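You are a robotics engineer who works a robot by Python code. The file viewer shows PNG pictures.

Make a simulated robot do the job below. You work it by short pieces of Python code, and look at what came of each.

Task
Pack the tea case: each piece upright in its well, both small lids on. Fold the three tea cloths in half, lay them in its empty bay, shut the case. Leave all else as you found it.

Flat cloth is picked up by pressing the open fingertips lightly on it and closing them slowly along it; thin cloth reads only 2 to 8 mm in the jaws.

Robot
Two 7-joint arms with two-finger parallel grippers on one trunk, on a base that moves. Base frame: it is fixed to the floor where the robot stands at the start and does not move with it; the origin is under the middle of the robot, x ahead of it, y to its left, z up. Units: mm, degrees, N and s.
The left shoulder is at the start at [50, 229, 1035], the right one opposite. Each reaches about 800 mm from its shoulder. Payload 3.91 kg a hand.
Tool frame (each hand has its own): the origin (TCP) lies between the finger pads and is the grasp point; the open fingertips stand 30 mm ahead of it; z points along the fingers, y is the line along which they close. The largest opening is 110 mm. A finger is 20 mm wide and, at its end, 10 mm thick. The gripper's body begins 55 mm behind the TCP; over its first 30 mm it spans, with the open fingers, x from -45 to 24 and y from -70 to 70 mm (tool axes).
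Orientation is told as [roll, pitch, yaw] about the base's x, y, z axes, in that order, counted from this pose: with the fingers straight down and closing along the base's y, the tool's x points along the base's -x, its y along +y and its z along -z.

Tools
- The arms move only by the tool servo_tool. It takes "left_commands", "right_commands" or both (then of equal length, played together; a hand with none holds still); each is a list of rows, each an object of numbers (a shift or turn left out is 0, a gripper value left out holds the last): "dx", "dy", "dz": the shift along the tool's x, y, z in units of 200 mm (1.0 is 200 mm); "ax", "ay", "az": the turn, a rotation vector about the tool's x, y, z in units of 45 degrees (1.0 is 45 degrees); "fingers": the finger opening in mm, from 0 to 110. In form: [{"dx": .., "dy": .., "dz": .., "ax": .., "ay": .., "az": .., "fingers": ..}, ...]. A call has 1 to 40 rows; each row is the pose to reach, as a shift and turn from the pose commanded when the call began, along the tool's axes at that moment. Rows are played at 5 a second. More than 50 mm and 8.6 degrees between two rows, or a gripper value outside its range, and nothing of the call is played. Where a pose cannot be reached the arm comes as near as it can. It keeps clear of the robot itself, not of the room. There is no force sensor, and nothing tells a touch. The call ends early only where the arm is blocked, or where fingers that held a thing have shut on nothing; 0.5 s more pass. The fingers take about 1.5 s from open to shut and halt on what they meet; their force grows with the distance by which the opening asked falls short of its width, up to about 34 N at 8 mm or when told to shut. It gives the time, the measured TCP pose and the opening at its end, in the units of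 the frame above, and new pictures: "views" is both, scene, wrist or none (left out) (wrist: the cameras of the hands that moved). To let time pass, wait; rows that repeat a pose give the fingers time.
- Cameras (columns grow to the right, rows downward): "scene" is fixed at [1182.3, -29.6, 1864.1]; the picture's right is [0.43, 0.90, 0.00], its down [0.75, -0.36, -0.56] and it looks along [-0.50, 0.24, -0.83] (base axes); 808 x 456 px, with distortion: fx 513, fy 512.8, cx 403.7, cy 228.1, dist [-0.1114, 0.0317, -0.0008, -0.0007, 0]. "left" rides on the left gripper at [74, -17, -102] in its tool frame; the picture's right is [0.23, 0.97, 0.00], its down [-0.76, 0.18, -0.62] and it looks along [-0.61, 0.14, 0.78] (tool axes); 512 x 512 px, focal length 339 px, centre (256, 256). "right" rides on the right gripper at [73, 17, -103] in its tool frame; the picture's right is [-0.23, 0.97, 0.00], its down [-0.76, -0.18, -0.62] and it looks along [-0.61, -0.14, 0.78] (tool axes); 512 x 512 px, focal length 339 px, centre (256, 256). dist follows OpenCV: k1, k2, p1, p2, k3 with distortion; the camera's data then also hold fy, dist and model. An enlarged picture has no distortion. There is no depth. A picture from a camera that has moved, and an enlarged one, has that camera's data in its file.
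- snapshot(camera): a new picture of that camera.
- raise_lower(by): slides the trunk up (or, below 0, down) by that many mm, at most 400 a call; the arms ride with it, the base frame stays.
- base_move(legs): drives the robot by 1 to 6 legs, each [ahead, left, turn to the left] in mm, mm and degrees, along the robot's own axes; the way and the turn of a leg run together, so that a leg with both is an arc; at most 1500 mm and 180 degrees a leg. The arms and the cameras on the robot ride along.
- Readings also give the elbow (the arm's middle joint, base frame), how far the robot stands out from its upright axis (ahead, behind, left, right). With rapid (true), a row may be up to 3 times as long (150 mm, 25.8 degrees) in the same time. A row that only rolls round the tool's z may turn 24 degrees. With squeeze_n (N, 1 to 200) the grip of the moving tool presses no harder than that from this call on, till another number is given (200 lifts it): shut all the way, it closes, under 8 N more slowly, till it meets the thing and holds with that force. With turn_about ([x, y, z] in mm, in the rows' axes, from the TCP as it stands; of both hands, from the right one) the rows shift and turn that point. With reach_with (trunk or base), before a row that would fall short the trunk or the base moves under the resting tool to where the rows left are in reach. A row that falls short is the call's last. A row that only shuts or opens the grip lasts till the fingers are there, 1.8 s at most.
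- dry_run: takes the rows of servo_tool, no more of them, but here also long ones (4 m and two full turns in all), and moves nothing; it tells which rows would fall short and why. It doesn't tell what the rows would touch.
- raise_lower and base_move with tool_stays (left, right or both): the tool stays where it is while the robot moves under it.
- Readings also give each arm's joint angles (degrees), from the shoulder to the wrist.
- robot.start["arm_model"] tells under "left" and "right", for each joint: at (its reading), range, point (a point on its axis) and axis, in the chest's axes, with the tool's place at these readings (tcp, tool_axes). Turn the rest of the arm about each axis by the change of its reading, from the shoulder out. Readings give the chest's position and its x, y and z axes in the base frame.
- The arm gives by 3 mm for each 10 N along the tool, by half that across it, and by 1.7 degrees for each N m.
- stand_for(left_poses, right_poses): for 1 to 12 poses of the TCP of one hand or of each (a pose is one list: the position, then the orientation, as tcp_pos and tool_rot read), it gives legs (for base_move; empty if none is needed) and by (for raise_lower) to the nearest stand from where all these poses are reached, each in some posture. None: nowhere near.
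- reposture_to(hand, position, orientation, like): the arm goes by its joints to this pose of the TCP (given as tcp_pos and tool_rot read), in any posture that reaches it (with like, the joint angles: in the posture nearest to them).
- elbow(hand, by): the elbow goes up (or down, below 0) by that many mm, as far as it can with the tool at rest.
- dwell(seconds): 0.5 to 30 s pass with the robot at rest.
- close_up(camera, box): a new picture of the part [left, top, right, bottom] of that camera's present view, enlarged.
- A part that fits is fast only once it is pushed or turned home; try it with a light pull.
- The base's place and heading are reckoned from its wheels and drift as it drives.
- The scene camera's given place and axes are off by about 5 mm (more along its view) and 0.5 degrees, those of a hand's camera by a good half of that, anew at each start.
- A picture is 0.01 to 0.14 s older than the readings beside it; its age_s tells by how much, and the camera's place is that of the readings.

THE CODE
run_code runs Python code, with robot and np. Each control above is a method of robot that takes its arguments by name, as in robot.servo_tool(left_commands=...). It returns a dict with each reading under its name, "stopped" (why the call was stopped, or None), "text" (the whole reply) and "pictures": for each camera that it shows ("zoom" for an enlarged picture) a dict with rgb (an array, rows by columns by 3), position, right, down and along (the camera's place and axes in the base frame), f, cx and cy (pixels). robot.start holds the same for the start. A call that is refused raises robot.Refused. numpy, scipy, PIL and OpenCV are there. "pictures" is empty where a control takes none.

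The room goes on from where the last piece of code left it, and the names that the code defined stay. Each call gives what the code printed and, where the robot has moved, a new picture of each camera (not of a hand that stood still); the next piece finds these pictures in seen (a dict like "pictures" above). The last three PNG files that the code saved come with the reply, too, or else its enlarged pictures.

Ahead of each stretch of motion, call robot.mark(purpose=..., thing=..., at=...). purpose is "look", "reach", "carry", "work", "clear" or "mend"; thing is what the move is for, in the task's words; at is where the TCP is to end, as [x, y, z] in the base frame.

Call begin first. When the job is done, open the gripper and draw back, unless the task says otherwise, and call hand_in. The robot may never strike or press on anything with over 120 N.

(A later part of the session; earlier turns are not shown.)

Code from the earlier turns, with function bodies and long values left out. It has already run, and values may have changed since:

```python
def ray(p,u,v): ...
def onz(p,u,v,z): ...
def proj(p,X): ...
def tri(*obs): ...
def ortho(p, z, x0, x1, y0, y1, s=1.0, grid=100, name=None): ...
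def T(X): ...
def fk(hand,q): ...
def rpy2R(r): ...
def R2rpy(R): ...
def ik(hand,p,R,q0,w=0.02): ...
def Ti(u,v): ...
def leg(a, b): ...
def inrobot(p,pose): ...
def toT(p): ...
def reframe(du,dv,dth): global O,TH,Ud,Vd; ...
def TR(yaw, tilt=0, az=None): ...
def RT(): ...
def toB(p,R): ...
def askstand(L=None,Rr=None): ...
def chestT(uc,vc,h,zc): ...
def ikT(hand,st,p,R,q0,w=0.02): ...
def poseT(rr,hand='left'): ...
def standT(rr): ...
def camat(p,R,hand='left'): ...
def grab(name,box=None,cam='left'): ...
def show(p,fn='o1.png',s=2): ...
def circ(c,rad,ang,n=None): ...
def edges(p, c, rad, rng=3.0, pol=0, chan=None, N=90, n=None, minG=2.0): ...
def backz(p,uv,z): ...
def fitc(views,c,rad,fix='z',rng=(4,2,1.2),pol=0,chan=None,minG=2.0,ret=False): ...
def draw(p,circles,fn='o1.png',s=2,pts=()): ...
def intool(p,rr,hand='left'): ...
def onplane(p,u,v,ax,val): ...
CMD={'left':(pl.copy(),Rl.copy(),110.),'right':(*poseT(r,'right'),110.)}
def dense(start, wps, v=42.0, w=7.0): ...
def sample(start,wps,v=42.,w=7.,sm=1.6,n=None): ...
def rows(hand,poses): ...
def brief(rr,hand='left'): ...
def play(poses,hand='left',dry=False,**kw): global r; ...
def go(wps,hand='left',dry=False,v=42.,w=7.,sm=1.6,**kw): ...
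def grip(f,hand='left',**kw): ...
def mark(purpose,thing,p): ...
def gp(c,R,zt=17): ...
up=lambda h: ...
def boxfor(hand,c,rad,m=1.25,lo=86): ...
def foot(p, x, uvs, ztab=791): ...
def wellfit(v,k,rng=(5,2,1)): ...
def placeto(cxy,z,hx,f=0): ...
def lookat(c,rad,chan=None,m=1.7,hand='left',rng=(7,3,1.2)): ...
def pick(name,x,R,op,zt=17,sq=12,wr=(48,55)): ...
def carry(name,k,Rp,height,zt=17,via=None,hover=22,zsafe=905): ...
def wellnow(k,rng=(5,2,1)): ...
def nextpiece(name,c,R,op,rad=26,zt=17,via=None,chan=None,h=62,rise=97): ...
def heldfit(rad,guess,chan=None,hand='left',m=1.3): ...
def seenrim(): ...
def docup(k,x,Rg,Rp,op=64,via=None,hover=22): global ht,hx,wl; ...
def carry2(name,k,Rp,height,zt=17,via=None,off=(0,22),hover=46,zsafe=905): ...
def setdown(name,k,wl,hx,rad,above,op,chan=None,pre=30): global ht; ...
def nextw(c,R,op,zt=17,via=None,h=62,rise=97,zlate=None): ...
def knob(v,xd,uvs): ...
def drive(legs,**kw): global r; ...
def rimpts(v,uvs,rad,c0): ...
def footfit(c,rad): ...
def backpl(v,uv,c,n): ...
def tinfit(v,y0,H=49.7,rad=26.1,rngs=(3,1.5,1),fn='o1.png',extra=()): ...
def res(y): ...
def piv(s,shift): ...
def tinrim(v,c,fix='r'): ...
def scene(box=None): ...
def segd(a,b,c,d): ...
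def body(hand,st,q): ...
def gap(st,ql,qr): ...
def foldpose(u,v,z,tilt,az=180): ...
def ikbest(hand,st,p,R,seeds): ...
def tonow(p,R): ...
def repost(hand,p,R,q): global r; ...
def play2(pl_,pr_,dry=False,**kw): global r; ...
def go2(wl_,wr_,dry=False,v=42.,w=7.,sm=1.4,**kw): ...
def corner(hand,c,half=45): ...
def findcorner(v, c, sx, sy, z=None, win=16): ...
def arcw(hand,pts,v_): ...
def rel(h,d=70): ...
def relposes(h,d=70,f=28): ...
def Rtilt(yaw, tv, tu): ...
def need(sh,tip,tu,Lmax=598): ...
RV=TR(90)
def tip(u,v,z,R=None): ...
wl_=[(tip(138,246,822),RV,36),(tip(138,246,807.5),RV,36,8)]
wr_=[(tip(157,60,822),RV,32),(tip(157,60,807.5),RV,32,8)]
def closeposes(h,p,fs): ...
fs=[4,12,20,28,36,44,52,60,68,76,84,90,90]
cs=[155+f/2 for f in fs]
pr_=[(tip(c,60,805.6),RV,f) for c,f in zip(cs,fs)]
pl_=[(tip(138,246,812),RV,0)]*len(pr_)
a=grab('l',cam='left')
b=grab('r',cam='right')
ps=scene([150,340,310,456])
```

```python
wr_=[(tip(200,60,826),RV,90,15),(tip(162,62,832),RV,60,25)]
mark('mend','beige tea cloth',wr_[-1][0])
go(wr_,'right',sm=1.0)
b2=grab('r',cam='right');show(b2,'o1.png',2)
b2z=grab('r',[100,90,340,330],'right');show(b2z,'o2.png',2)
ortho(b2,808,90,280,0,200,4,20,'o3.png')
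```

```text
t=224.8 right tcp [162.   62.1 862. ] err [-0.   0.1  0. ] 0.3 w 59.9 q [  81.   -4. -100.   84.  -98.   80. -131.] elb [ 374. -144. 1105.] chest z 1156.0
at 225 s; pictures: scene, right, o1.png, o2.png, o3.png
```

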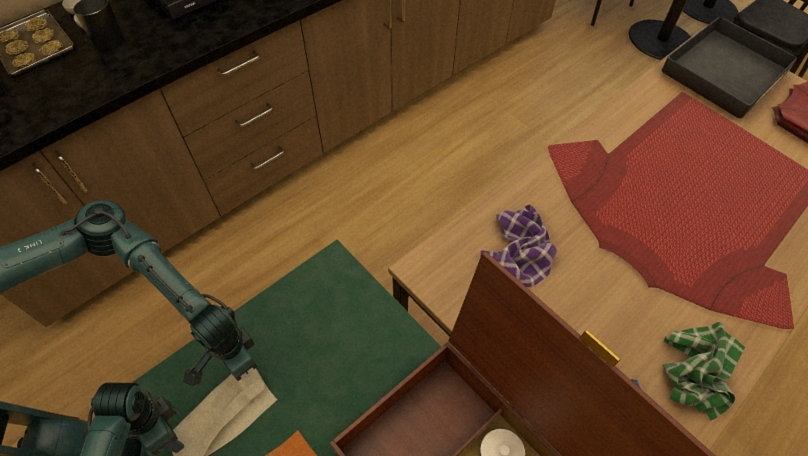

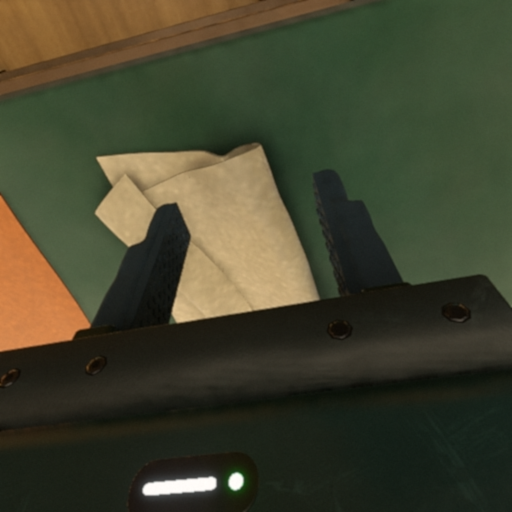

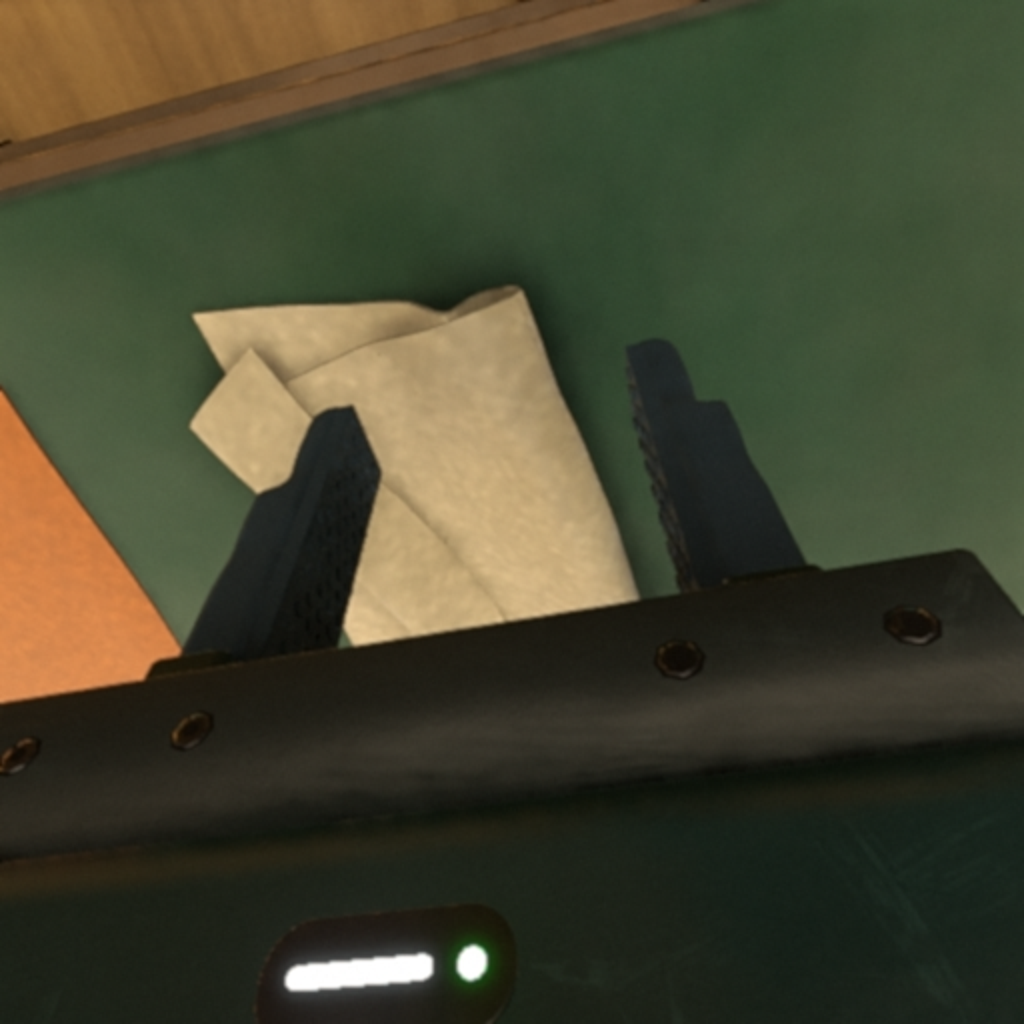

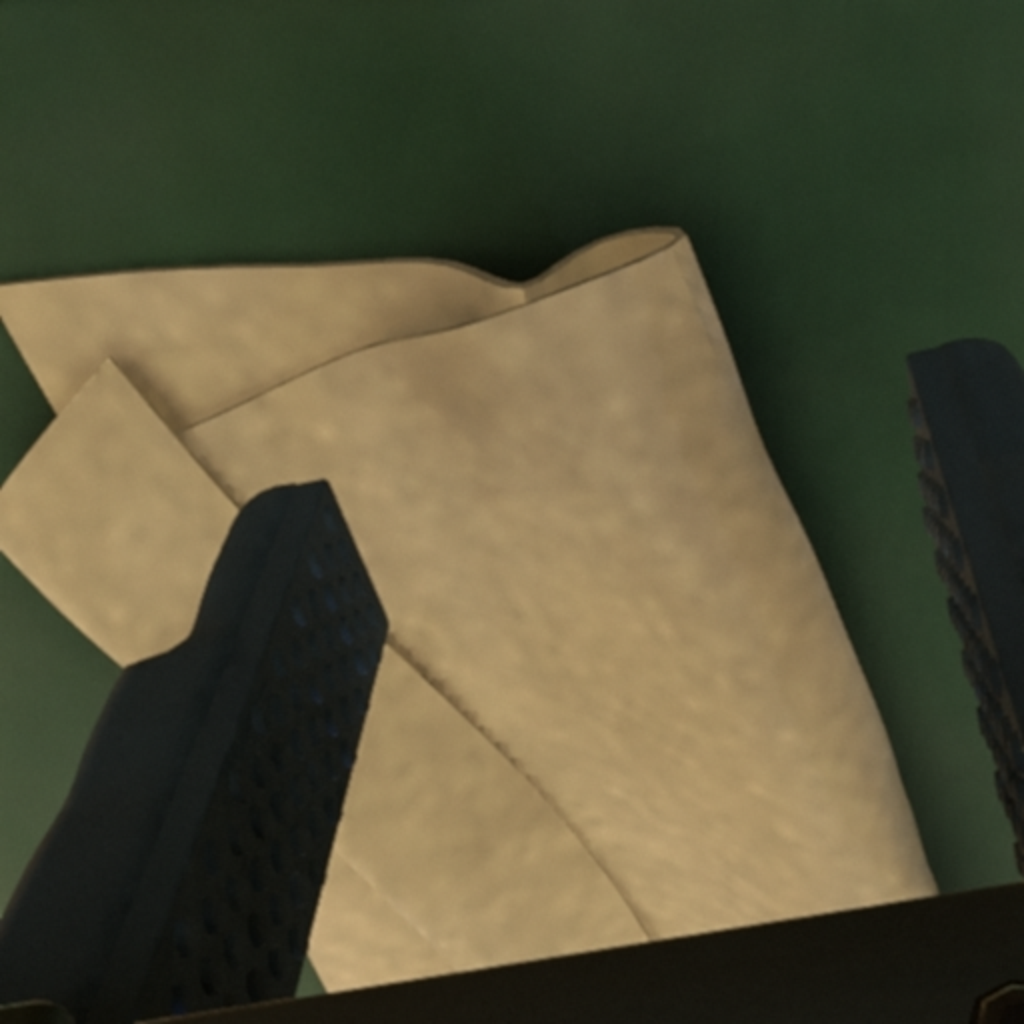

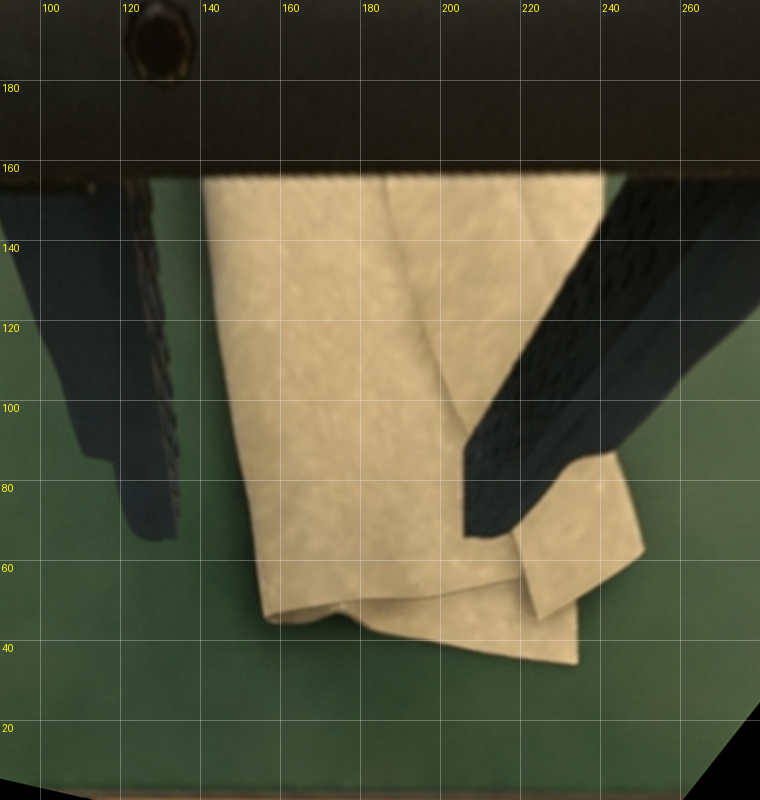

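```python
mark('mend','beige tea cloth',tip(145,66,805))
pr_=sample(CMD['right'],[(tip(151,66,820),RV,88,15),(tip(151,66,805),RV,88,8)],42,7,1.0)
pr_+=[(tip(151,66,805),RV,88)]
fs=[80,72,64,56,48,40,32,24,16,8,0]
pr_+=[(tip(151-6*(i+1)/len(fs),66,805+0.1*i),RV,f) for i,f in enumerate(fs)]
pr_+=[pr_[-1]]
play(pr_,'right')
b2z=grab('r',[100,90,340,330],'right');show(b2z,'o2.png',2)
```

```text
t=229.8 right tcp [145.6  66.1 836.1] err [0.6 0.1 0.1] 0.4 w 9.7 q [  78.   -8. -102.   80. -100.   78. -130.] elb [ 356. -137. 1090.] chest z 1156.0
at 230 s; pictures: scene, right, o2.png
```

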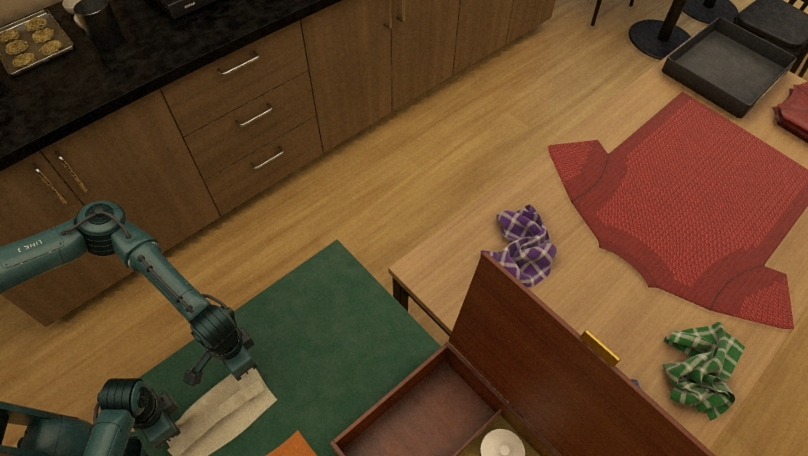

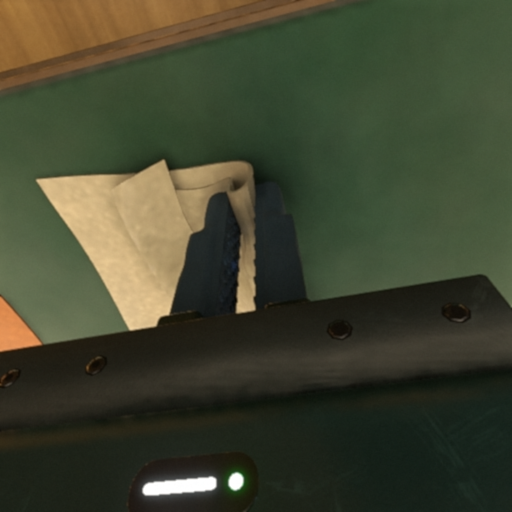

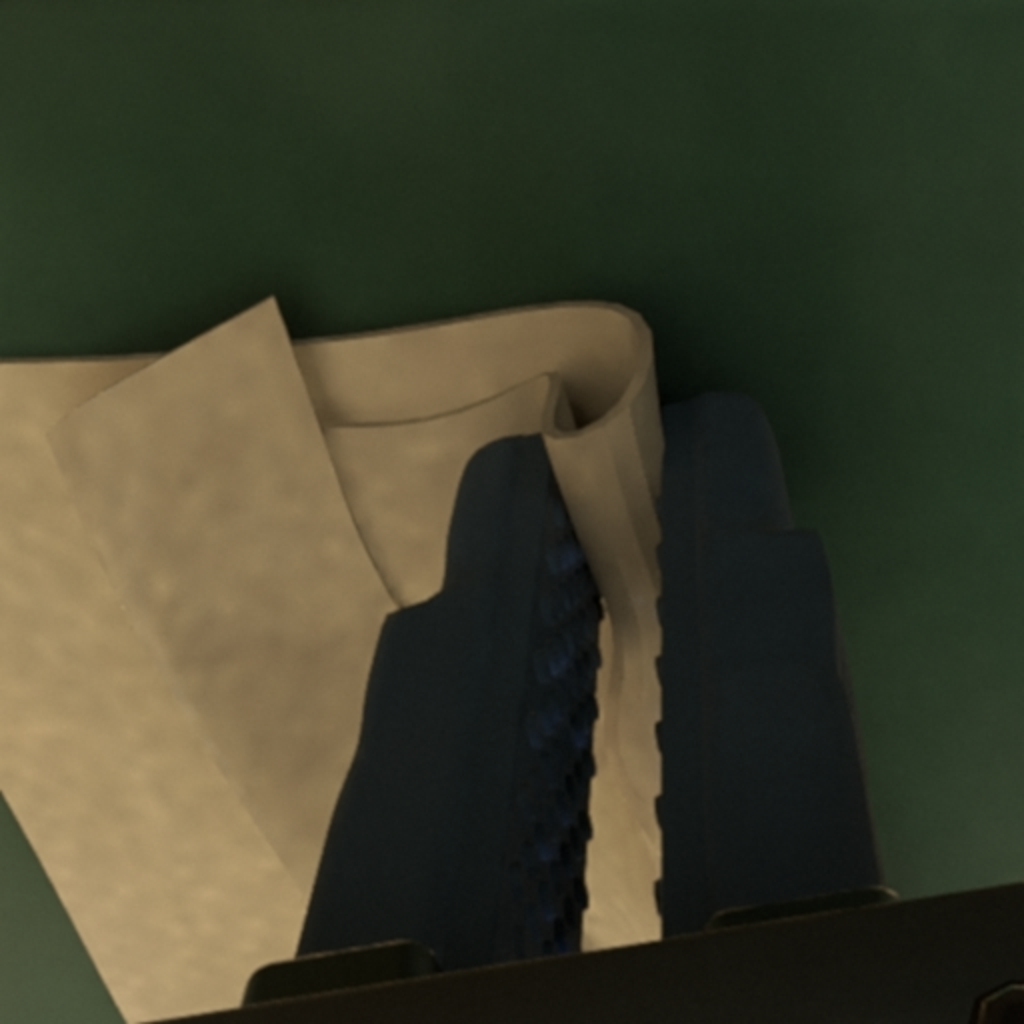

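```python
wl_=[(tip(142,246,840),RV,0,14),(tip(165,247,955),RV,0,25)]
wr_=[(tip(147,66,836),RV,0,14),(tip(165,64,955),RV,0,25)]
t=go2(wl_,wr_,dry=True)
if 'every row' in t:
    mark('mend','beige tea cloth',wl_[-1][0])
    go2(wl_,wr_)
    a=grab('l',cam='left');b=grab('r',cam='right');show(a,'o1.png',1.5);show(b,'o2.png',1.5)
    ps=scene([130,320,330,456]);show(ps,'o3.png',1.5)
```

```text
9 every row is in reach
t=232.1 left tcp [166.7 246.1 984.2] err [ 1.7 -0.9 -0.8] 0.8 w 2.0 q [  83.   41.  -76.   87.   84. -100.   85.] elb [-125.  199. 1130.] chest z 1155.3 
t=232.1 right tcp [165.4  64.6 984.6] err [ 0.4  0.6 -0.4] 0.1 w 9.5 q [  92.   -3.  -89.   86.  -88.   91. -130.] elb [ 381. -144. 1168.] chest z 1155.3
at 235 s; pictures: scene, right, left, o1.png, o2.png, o3.png
```

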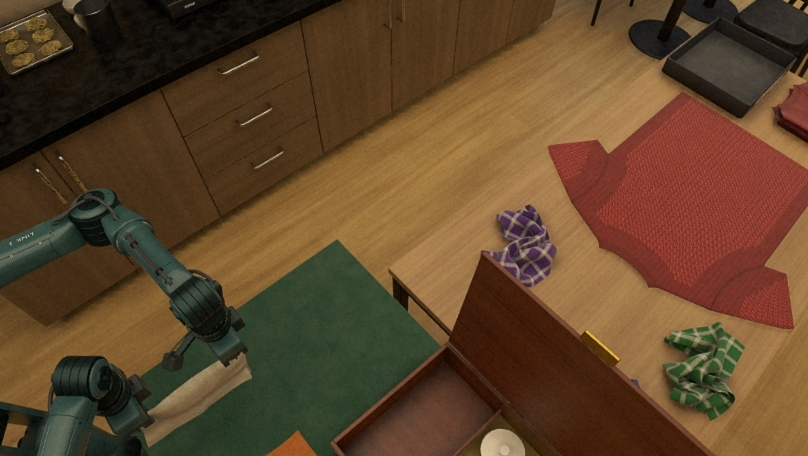

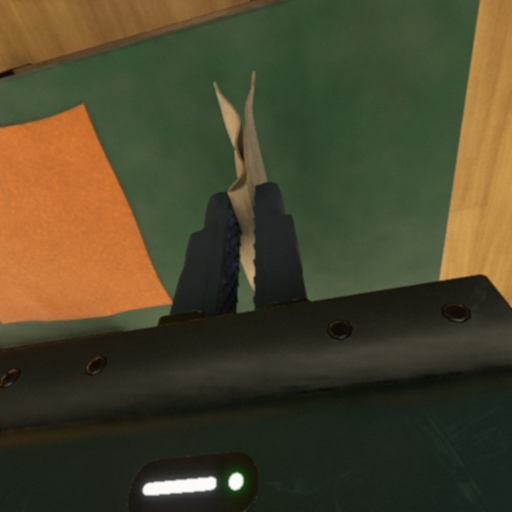

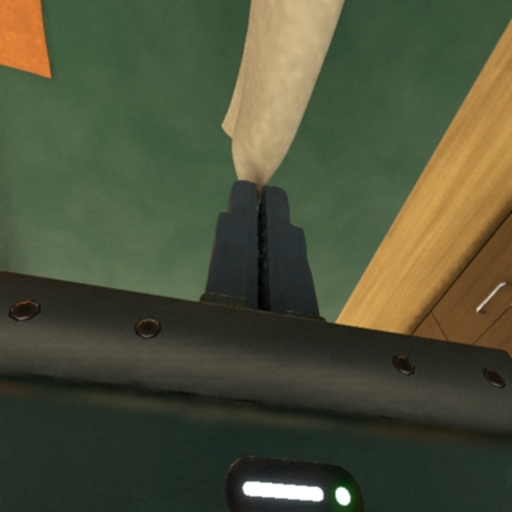

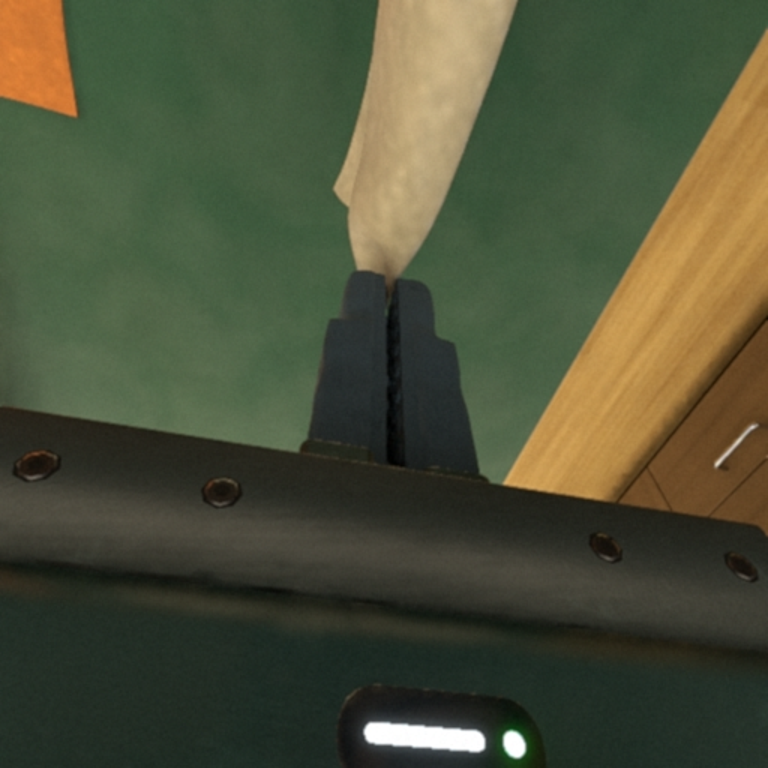

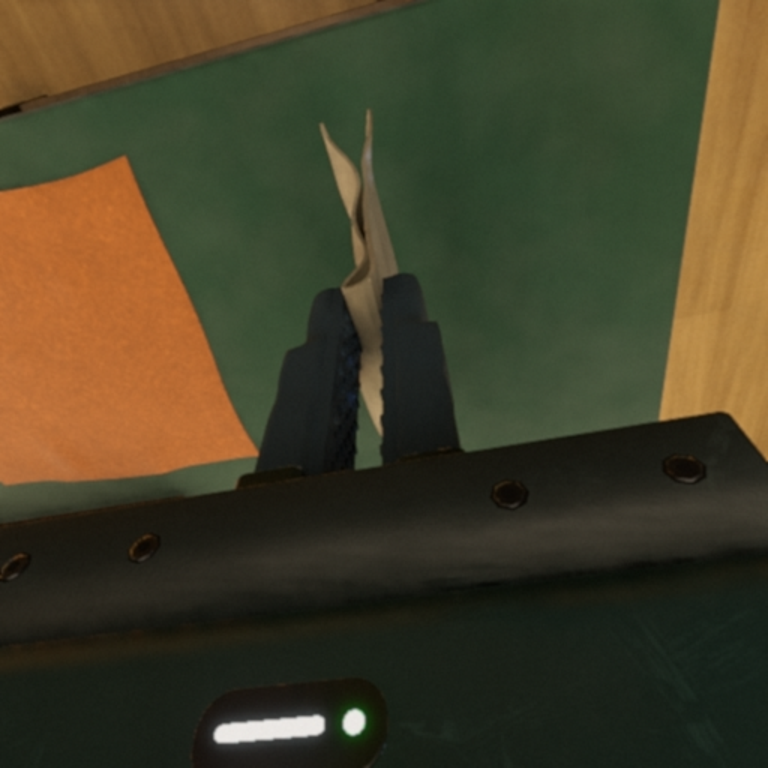

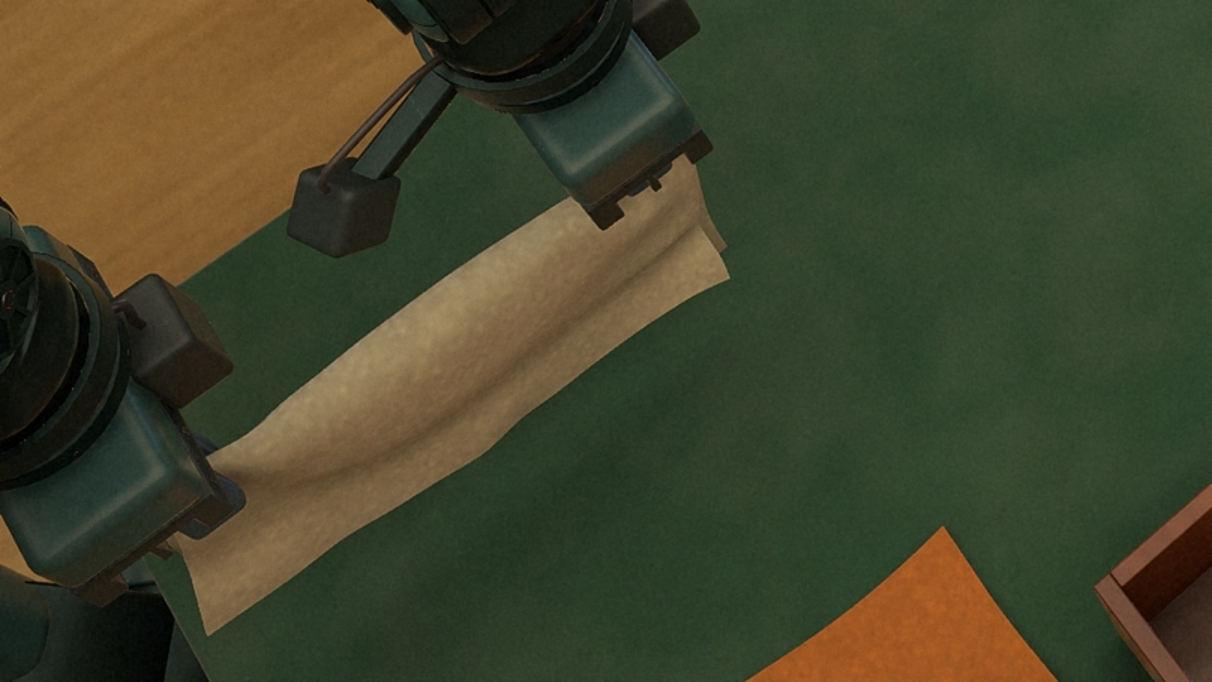

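```python
print(tri((b,214.5,82.5),(ps,208/1.5,636/1.5)),tri((a,222,126),(ps,730/1.5,278/1.5)))
def onplane(p,u,v,ax,val):
    o,d=ray(p,u,v);return o+d*(val-o[ax])/d[ax]
print('near -U corner',onplane(b,253,71,1,42),'near +U',onplane(b,214.5,82.5,1,42))
print('far',[onplane(ps,x/1.5,y/1.5,1,268) for x,y in((730,278),(725,248))])
# gripper sample points (tool frame)
def boxpts(x0,x1,y0,y1,z0,z1,n=5):
    g=np.meshgrid(np.linspace(x0,x1,n),np.linspace(y0,y1,n*2),np.linspace(z0,z1,n));return np.stack([a.ravel() for a in g],1)
def gpts(hand,w=6):
    cy=-17 if hand=='left' else 17
    return np.vstack([boxpts(-10,10,-w/2-10,w/2+10,8,30,4),boxpts(-13,13,-w/2-18,w/2+18,-55,8,8),boxpts(-45,24,-70,70,-85,-55,6),boxpts(-45,45,-45,45,-190,-85,5),boxpts(55,100,cy-22,cy+22,-140,-95,4)])
ENV={'left':((390,400),(290,590),(790,883)),'front':((390,840),(288,299),(790,883)),'back':((390,840),(578,590),(790,883)),'div':((549,558),(299,578),(790,853)),'wells':((558,840),(299,578),(790,876)),'floor':((400,549),(299,578),(790,806))}
def clear(hand,p,R,w=6):
    P=gpts(hand,w)@R.T+p;out={}
    for k,b_ in ENV.items():
        lo=np.array([x[0] for x in b_]);hi=np.array([x[1] for x in b_])
        d=np.maximum(lo-P,P-hi);out[k]=float(np.where((d>0).any(1),np.linalg.norm(np.maximum(d,0),axis=1),d.max(1)).min())
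    vl=588+(P[:,2]-883)*0.2;d=np.stack([390-P[:,0],vl-P[:,1],883-P[:,2],P[:,2]-1170],1)
    out['lid']=float(np.where((d>0).any(1),np.linalg.norm(np.maximum(d,0),axis=1),d.max(1)).min())
    k=min(out,key=out.get);return round(out[k]),k
# left-side stand
st=chestT(-290,430,0,1155)
ql=np.array([80,10,-90,30,80,-50,100.]);qr=np.array([80,10,-90,30,-90,50,105.])
for u,z,t in[(400,1000,30),(470,990,50),(530,935,66),(530,915,64),(505,905,52),(475,888,40),(438,852,29)]:
    o=[]
    for h,v,q0 in(('left',522,ql),('right',338,qr)):
        R=TR(90,t,0);p=tip(u,v,z,R);q,e1,e2,el=ikT(h,st,p,R,q0);o.append(q);print(u,z,t,h,q.round(),e1,e2,clear(h,p,R))
    print('  gap',gap(st,*o))
```

```text
(array([181. ,  28. , 872.3]), [0.1, 0.1]) (array([186.1, 252.3, 851.5]), [1.9, 1.9])
near -U corner [162.1  42.  784.7] near +U [193.6  42.  790.2]
far [array([ 482.9,  268. , 1536.7]), array([ 429.6,  268. , 1426.8])]
400 1000 30 left [ 95.  15. -92.  60.  73. -71. 138.] 0.0 0.0 (63, 'lid')
400 1000 30 right [  97.   15.  -97.   60. -103.   68.  139.] 0.0 0.0 (111, 'left')
  gap (31, 261)
470 990 50 left [ 88.  13. -90.  55.  49. -54. 146.] 0.0 0.0 (48, 'lid')
470 990 50 right [  90.   13.  -95.   55. -128.   52.  148.] 0.0 0.0 (101, 'front')
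  gap (31, 259)
530 935 66 left [ 77.   2. -91.  30.  23. -30. 161.] 0.0 0.0 (25, 'back')
530 935 66 right [  79.    1.  -96.   30. -154.   30.  163.] 0.0 0.0 (27, 'front')
  gap (31, 226)
530 915 64 left [ 77.  -2. -96.  23.  31. -27. 158.] 0.0 0.0 (13, 'back')
530 915 64 right [  78.   -2. -102.   23. -145.   26.  161.] 0.0 0.0 (16, 'left')
  gap (31, 217)
505 905 52 left [ 80.   2. -97.  31.  51. -37. 143.] 0.0 0.0 (19, 'left')
505 905 52 right [  82.    1. -102.   31. -125.   36.  144.] 0.0 0.0 (19, 'left')
  gap (31, 229)
475 888 40 left [ 82.   2. -96.  32.  65. -47. 132.] 0.0 0.0 (30, 'lid')
475 888 40 right [  83.    2. -101.   31. -110.   45.  133.] 0.0 0.0 (27, 'front')
  gap (31, 231)
438 852 29 left [ 80.   2. -95.  32.  72. -55. 127.] 0.0 0.0 (0, 'left')
438 852 29 right [  82.    2. -100.   31. -103.   53.  127.] 0.0 0.0 (0, 'left')
  gap (31, 230)
at 235 s; pictures: none, as the robot has not moved
```

```python
from scipy.optimize import minimize
def mintv(sh,tp,tu,L=600):
    return need(sh,tp,tu,L)
res=[]
for h in(55,62,70,78):
  for uc in(380,430,480,530,580):
    st=chestT(uc,-290,h,1155);sl=st[0]+st[1]@[50,229,0];sr=st[0]+st[1]@[50,-229,0]
    tot=[]
    for (u,z) in[(415,915),(475,895),(512,858)]:
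        best=None
        for tul in(0,12,24):
            for tur in(0,-12,-24,-36):
                a1=mintv(sl,(u,512,z),tul);a2=mintv(sr,(u,332,z),tur)
                if a1>70 or a2>70: continue
                Rl=Rtilt(270,a1,tul);Rr=Rtilt(90,a2,tur);pl_=tip(u,512,z,Rl);pr_=tip(u,332,z,Rr)
                wl=pl_-190*Rl[:,2];wr=pr_-190*Rr[:,2]
                g=min(segd(wl,wl+0.5*(sl-wl),wr,pr_-85*Rr[:,2]),segd(wl,pl_-85*Rl[:,2],wr,pr_-85*Rr[:,2]))-104
                c=min(clear('left',pl_,Rl)[0],clear('right',pr_,Rr)[0])
                s=min(g,c*2,30)-0.3*(a1+a2)
                if best is None or s>best[0]: best=(round(s),a1,tul,a2,tur,round(g),c)
        tot.append(best)
    if all(tot): res.append((min(x[0] for x in tot),h,uc,tot))
for x in sorted(res,reverse=True)[:6]: print(x)
```

```text
(6, 78, 530, [(15, 30, 24, 19, -36, 71, 23), (16, 33, 24, 14, -36, 69, 21), (6, 38, 24, 14, -24, 40, 11)])
(2, 78, 480, [(16, 32, 24, 14, -36, 71, 22), (16, 37, 24, 10, -36, 55, 21), (2, 45, 24, 11, -24, 19, 13)])
(0, 70, 430, [(17, 24, 24, 19, -36, 92, 23), (16, 29, 24, 17, -36, 82, 20), (0, 37, 24, 18, -24, 48, 8)])
(-3, 70, 480, [(16, 22, 24, 23, -36, 89, 24), (16, 25, 24, 20, -36, 93, 18), (-3, 30, 24, 20, -24, 67, 6)])
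(-4, 78, 580, [(13, 30, 12, 27, -36, 46, 25), (15, 32, 12, 19, -36, 51, 19), (-4, 35, 24, 20, -24, 47, 6)])
(-8, 62, 380, [(17, 18, 24, 26, -36, 109, 24), (15, 24, 24, 25, -24, 87, 20), (-8, 31, 24, 28, 0, 31, 5)])
at 235 s; pictures: none, as the robot has not moved
```

```python
from scipy.spatial import cKDTree
GP={h:gpts(h) for h in('left','right')}
def hh(pl,Rl,pr,Rr):
    A=GP['left']@Rl.T+pl;B=GP['right']@Rr.T+pr
    return float(cKDTree(A).query(B)[0].min())
def evalpose(st,u,z,vl,vr,tul,tur,yl=90,L=602):
    sl=st[0]+st[1]@[50,229,0];sr=st[0]+st[1]@[50,-229,0]
    def nd(sh,tp,tu):
        tv=np.radians(np.arange(0,70));tu_=np.radians(tu)
        zz=np.stack([np.cos(tv)*np.sin(tu_),np.sin(tv),-np.cos(tv)*np.cos(tu_)],1)
        d=np.linalg.norm(np.array(tp)-220*zz-sh,axis=1);k=np.where(d<=L)[0]
        return int(k[0]) if len(k) else 99
    a1=nd(sl,(u,vl,z),tul);a2=nd(sr,(u,vr,z),tur)
    if a1>60 or a2>60: return None
    Rl=Rtilt(yl,a1,tul);Rr=Rtilt(90,a2,tur);pl_=tip(u,vl,z,Rl);pr_=tip(u,vr,z,Rr)
    wl=pl_-190*Rl[:,2];wr=pr_-190*Rr[:,2]
    g=segd(wl,wl+0.5*(sl-wl),wr,pr_-85*Rr[:,2])-104
    return dict(a1=a1,tul=tul,a2=a2,tur=tur,g=round(g),hh=round(hh(pl_,Rl,pr_,Rr)),cl=clear('left',pl_,Rl),cr=clear('right',pr_,Rr))
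import time;t0=time.time()
out=[]
for dirn,keys in(('+U',[(418,912),(514,858)]),('-U',[(533,912),(437,858)])):
  for h in(66,72,78):
    for uc in(440,490,540):
        st=chestT(uc,-290,h,1155);tot=[]
        for u,z in keys:
            c=[evalpose(st,u,z,510,328,tul,tur) for tul in(0,10,20,30) for tur in(0,-10,-20,-30)];c=[x for x in c if x]
            f=lambda x:min(x['g'],x['hh']-10,x['cl'][0]*1.5,x['cr'][0]*1.5,25)-0.3*(x['a1']+x['a2'])
            if c: x=max(c,key=f);tot.append((round(f(x)),x))
        if len(tot)==2: out.append((min(x[0] for x in tot),dirn,h,uc,tot))
out.sort(key=lambda x:-x[0])
for x in out[:7]:
    print(x[:4])
    for y in x[4]: print('    ',y)
print(time.time()-t0)
```

```text
(-12, '+U', 66, 440)
     (12, {'a1': 18, 'tul': 30, 'a2': 24, 'tur': -30, 'g': 98, 'hh': 35, 'cl': (21, 'left'), 'cr': (27, 'front')})
     (-12, {'a1': 26, 'tul': 30, 'a2': 25, 'tur': 0, 'g': 40, 'hh': 13, 'cl': (16, 'left'), 'cr': (4, 'front')})
(-12, '+U', 66, 490)
     (11, {'a1': 17, 'tul': 20, 'a2': 29, 'tur': -30, 'g': 76, 'hh': 43, 'cl': (23, 'left'), 'cr': (27, 'front')})
     (-12, {'a1': 22, 'tul': 30, 'a2': 24, 'tur': -20, 'g': 86, 'hh': 20, 'cl': (16, 'left'), 'cr': (1, 'front')})
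(-12, '+U', 72, 440)
     (-5, {'a1': 24, 'tul': 30, 'a2': 27, 'tur': 0, 'g': 21, 'hh': 20, 'cl': (21, 'left'), 'cr': (25, 'left')})
     (-12, {'a1': 36, 'tul': 30, 'a2': 14, 'tur': -30, 'g': 71, 'hh': 13, 'cl': (16, 'left'), 'cr': (5, 'front')})
(-12, '+U', 78, 540)
     (-11, {'a1': 29, 'tul': 30, 'a2': 31, 'tur': -10, 'g': 22, 'hh': 17, 'cl': (20, 'left'), 'cr': (27, 'left')})
     (-12, {'a1': 36, 'tul': 30, 'a2': 12, 'tur': -30, 'g': 66, 'hh': 12, 'cl': (16, 'left'), 'cr': (7, 'front')})
(-14, '+U', 72, 540)
     (8, {'a1': 22, 'tul': 20, 'a2': 33, 'tur': -20, 'g': 37, 'hh': 34, 'cl': (22, 'left'), 'cr': (28, 'left')})
     (-14, {'a1': 27, 'tul': 30, 'a2': 25, 'tur': -10, 'g': 47, 'hh': 12, 'cl': (16, 'left'), 'cr': (2, 'front')})
(-15, '+U', 72, 490)
     (2, {'a1': 23, 'tul': 20, 'a2': 30, 'tur': -10, 'g': 20, 'hh': 28, 'cl': (22, 'left'), 'cr': (27, 'left')})
     (-15, {'a1': 30, 'tul': 30, 'a2': 16, 'tur': -30, 'g': 85, 'hh': 9, 'cl': (16, 'left'), 'cr': (4, 'front')})
(-15, '-U', 66, 440)
     (-14, {'a1': 25, 'tul': 30, 'a2': 18, 'tur': -30, 'g': 100, 'hh': 9, 'cl': (39, 'wells'), 'cr': (28, 'front')})
     (-15, {'a1': 22, 'tul': 20, 'a2': 34, 'tur': 0, 'g': 17, 'hh': 39, 'cl': (5, 'left'), 'cr': (1, 'front')})
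4.821646690368652
at 235 s; pictures: none, as the robot has not moved
```

```python
def laywps(v,pts,yaw=90):
    out=[]
    for u,z,t,sp in pts:
        R=TR(yaw,t,0);out.append((tip(u,v,z,R),R,0,sp))
    return out
pts=[(232,935,14,30),(243,908,22,18),(222,899,26,16),(198,884,29,16),(174,866,30,16),(150,847,30,14)]
wl_=laywps(247,pts);wr_=laywps(64,pts)
t=go2(wl_,wr_,dry=True)
if 'every row' in t:
    mark('mend','beige tea cloth',wl_[-1][0])
    go2(wl_,wr_,sm=1.2)
    a=grab('l',cam='left');b=grab('r',cam='right');show(a,'o1.png',1.5);show(b,'o2.png',1.5)
    ps=scene([130,320,330,456]);show(ps,'o3.png',1.5)
```

```text
13 every row is in reach
t=241.9 left tcp [135.8 246.9 872.1] err [ 0.8 -0.1 -0.9] 0.6 w 2.0 q [ 58.  61. -71. 101.  80. -55.  76.] elb [-246.  170. 1074.] chest z 1156.6 
t=241.9 right tcp [135.1  64.5 872.7] err [ 0.1  0.5 -0.3] 0.3 w 9.7 q [  80.  -23. -104.   73. -111.  103. -122.] elb [ 279. -106. 1104.] chest z 1156.6
at 242 s; pictures: scene, right, left, o1.png, o2.png, o3.png
```

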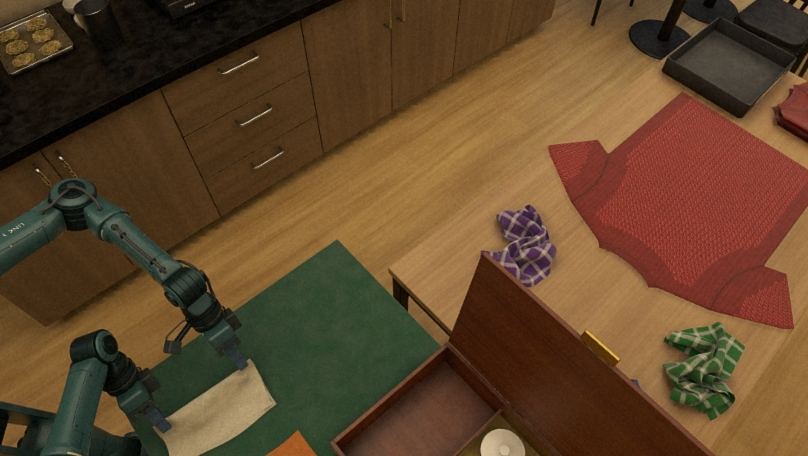

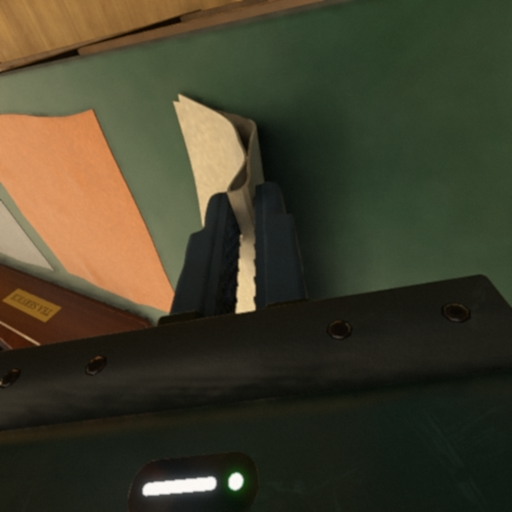

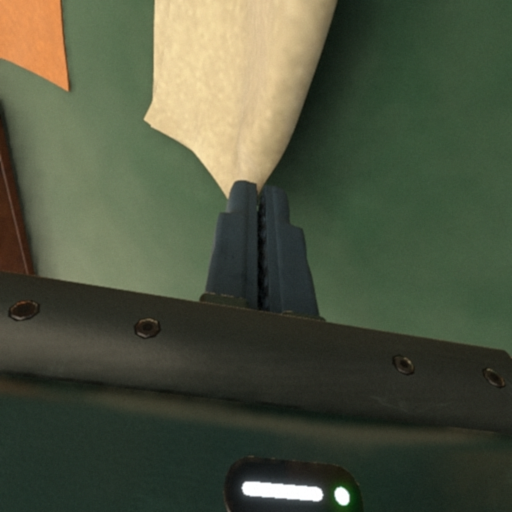

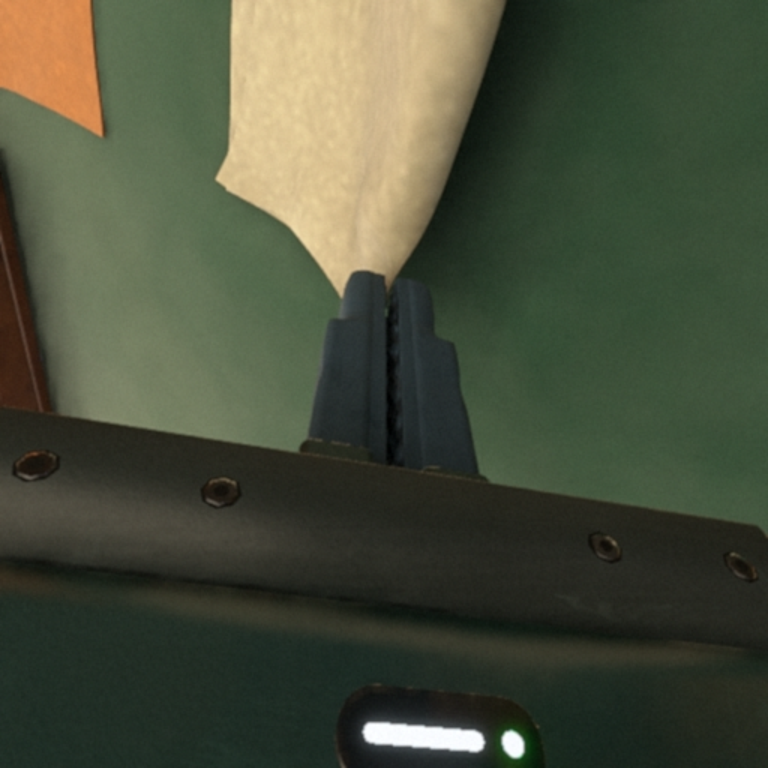

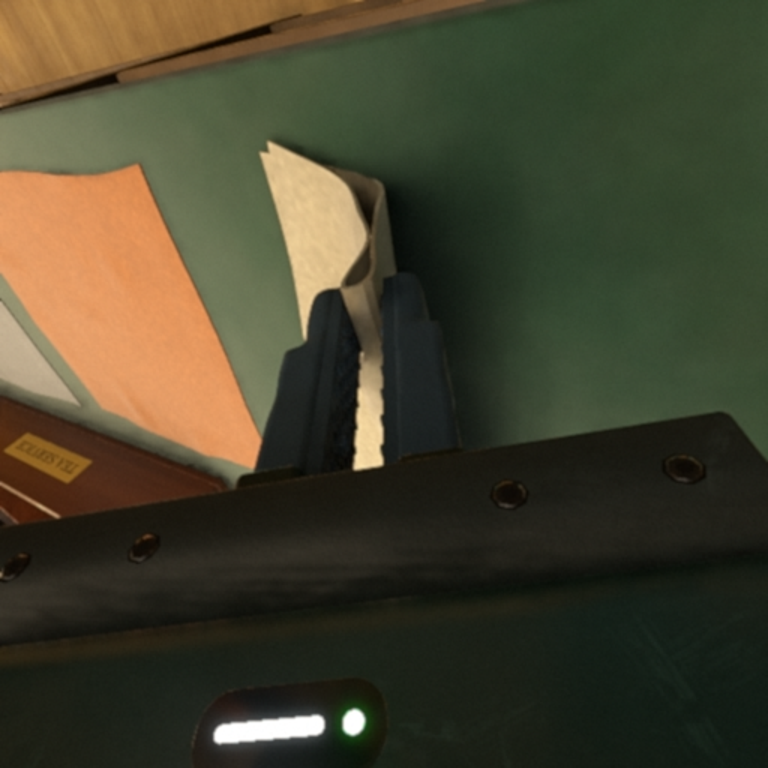

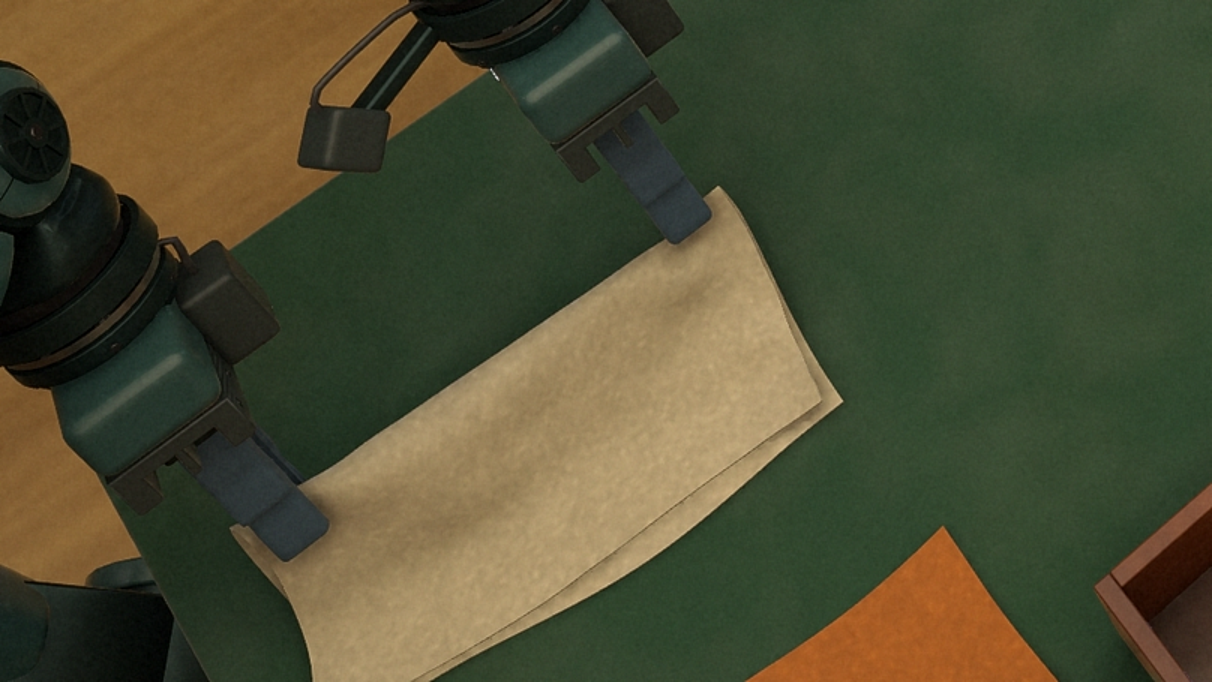

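```python
def relposes(h,f=20,dz=60,du=-8):
    p,R,_=CMD[h]
    return [(p,R,f)]+sample((p,R,f),[(p+np.array([du,0,dz]),R,f+10)],25,7,1.2)
pl_,pr_=relposes('left'),relposes('right')
t=play2(pl_,pr_,dry=True)
if 'every row' in t:
    mark('mend','beige tea cloth',pl_[-1][0])
    play2(pl_,pr_)
    a=grab('l',cam='left');b=grab('r',cam='right');show(a,'o1.png',1.5);show(b,'o2.png',1.5)
    ps=scene([130,330,330,456]);show(ps,'o3.png',1.5)
```

```text
5 every row is in reach
t=244.4 left tcp [128.3 246.1 932.3] err [ 1.3 -0.9 -0.7] 0.4 w 30.9 q [ 63.  64. -67. 106.  84. -62.  78.] elb [-256.  170. 1095.] chest z 1157.0 
t=244.4 right tcp [127.4  64.2 932.1] err [ 0.4  0.2 -0.9] 0.3 w 30.2 q [  84.  -23.  -96.   76. -110.  111. -122.] elb [ 280. -103. 1124.] chest z 1157.0
at 244 s; pictures: scene, right, left, o1.png, o2.png, o3.png
```

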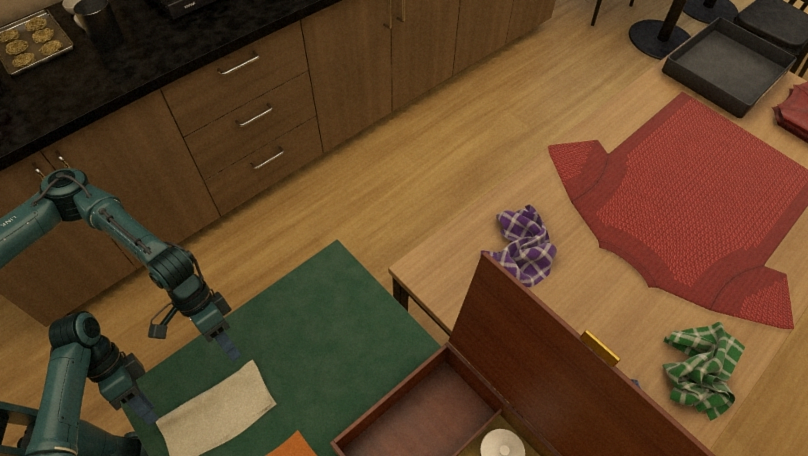

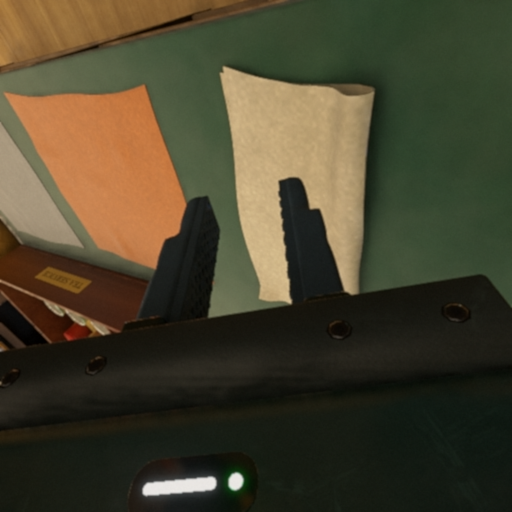

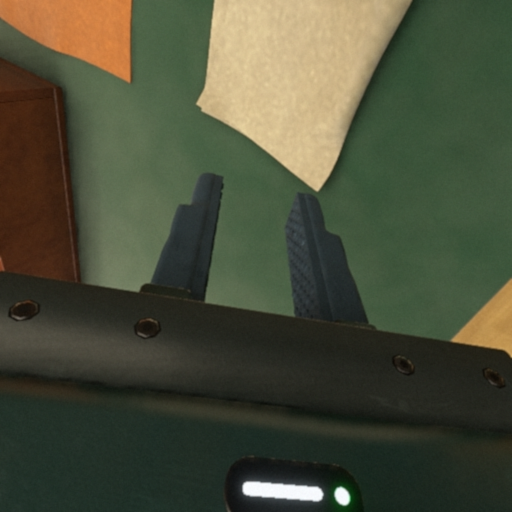

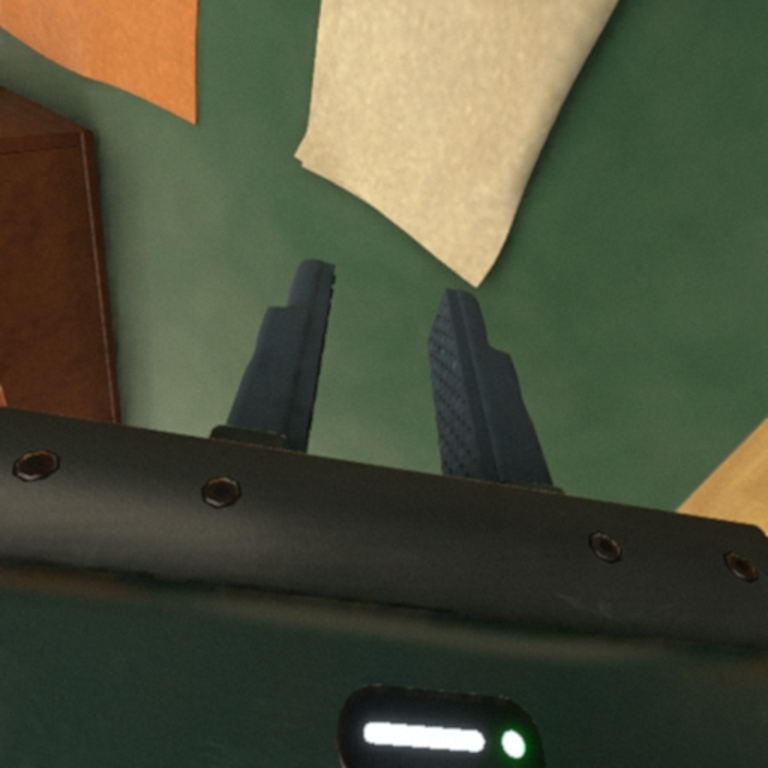

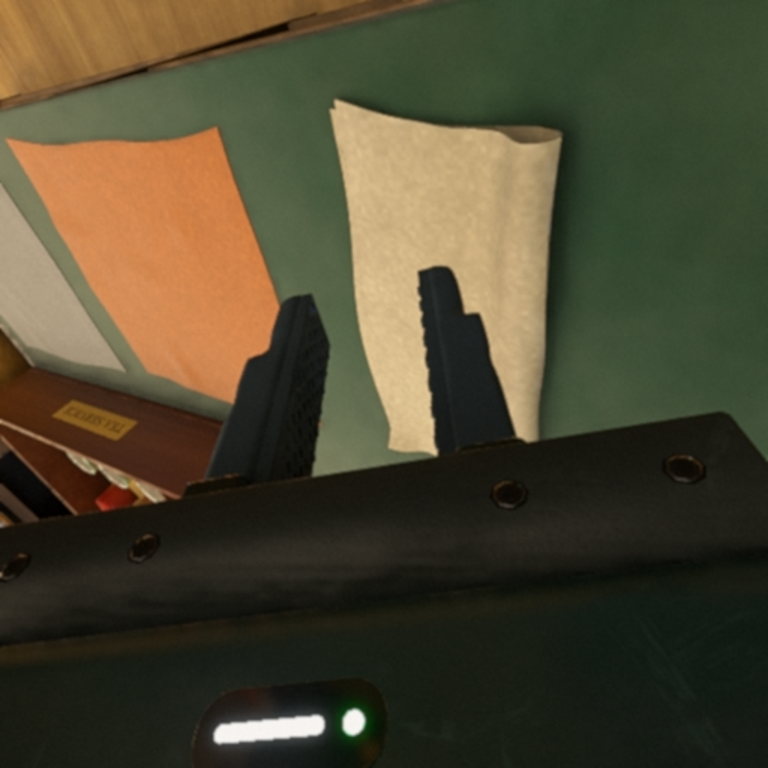

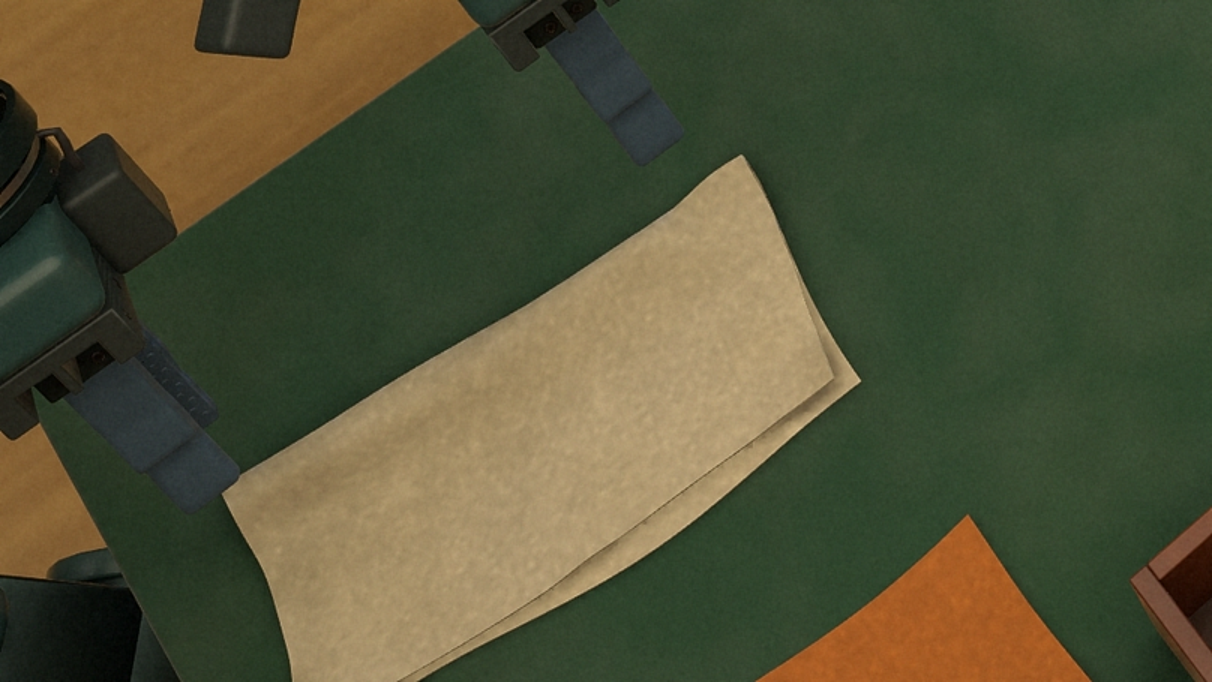

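```python
cL=grab('l',[0,30,200,230],'left');cR=grab('r',[0,200,170,370],'right');show(cL,'o1.png',2);show(cR,'o2.png',2)
cS=scene([310,330,550,456]);show(cS,'o3.png',1.5)
aL,bR=a,b
```

```text
at 244 s; pictures: o1.png, o2.png, o3.png
```

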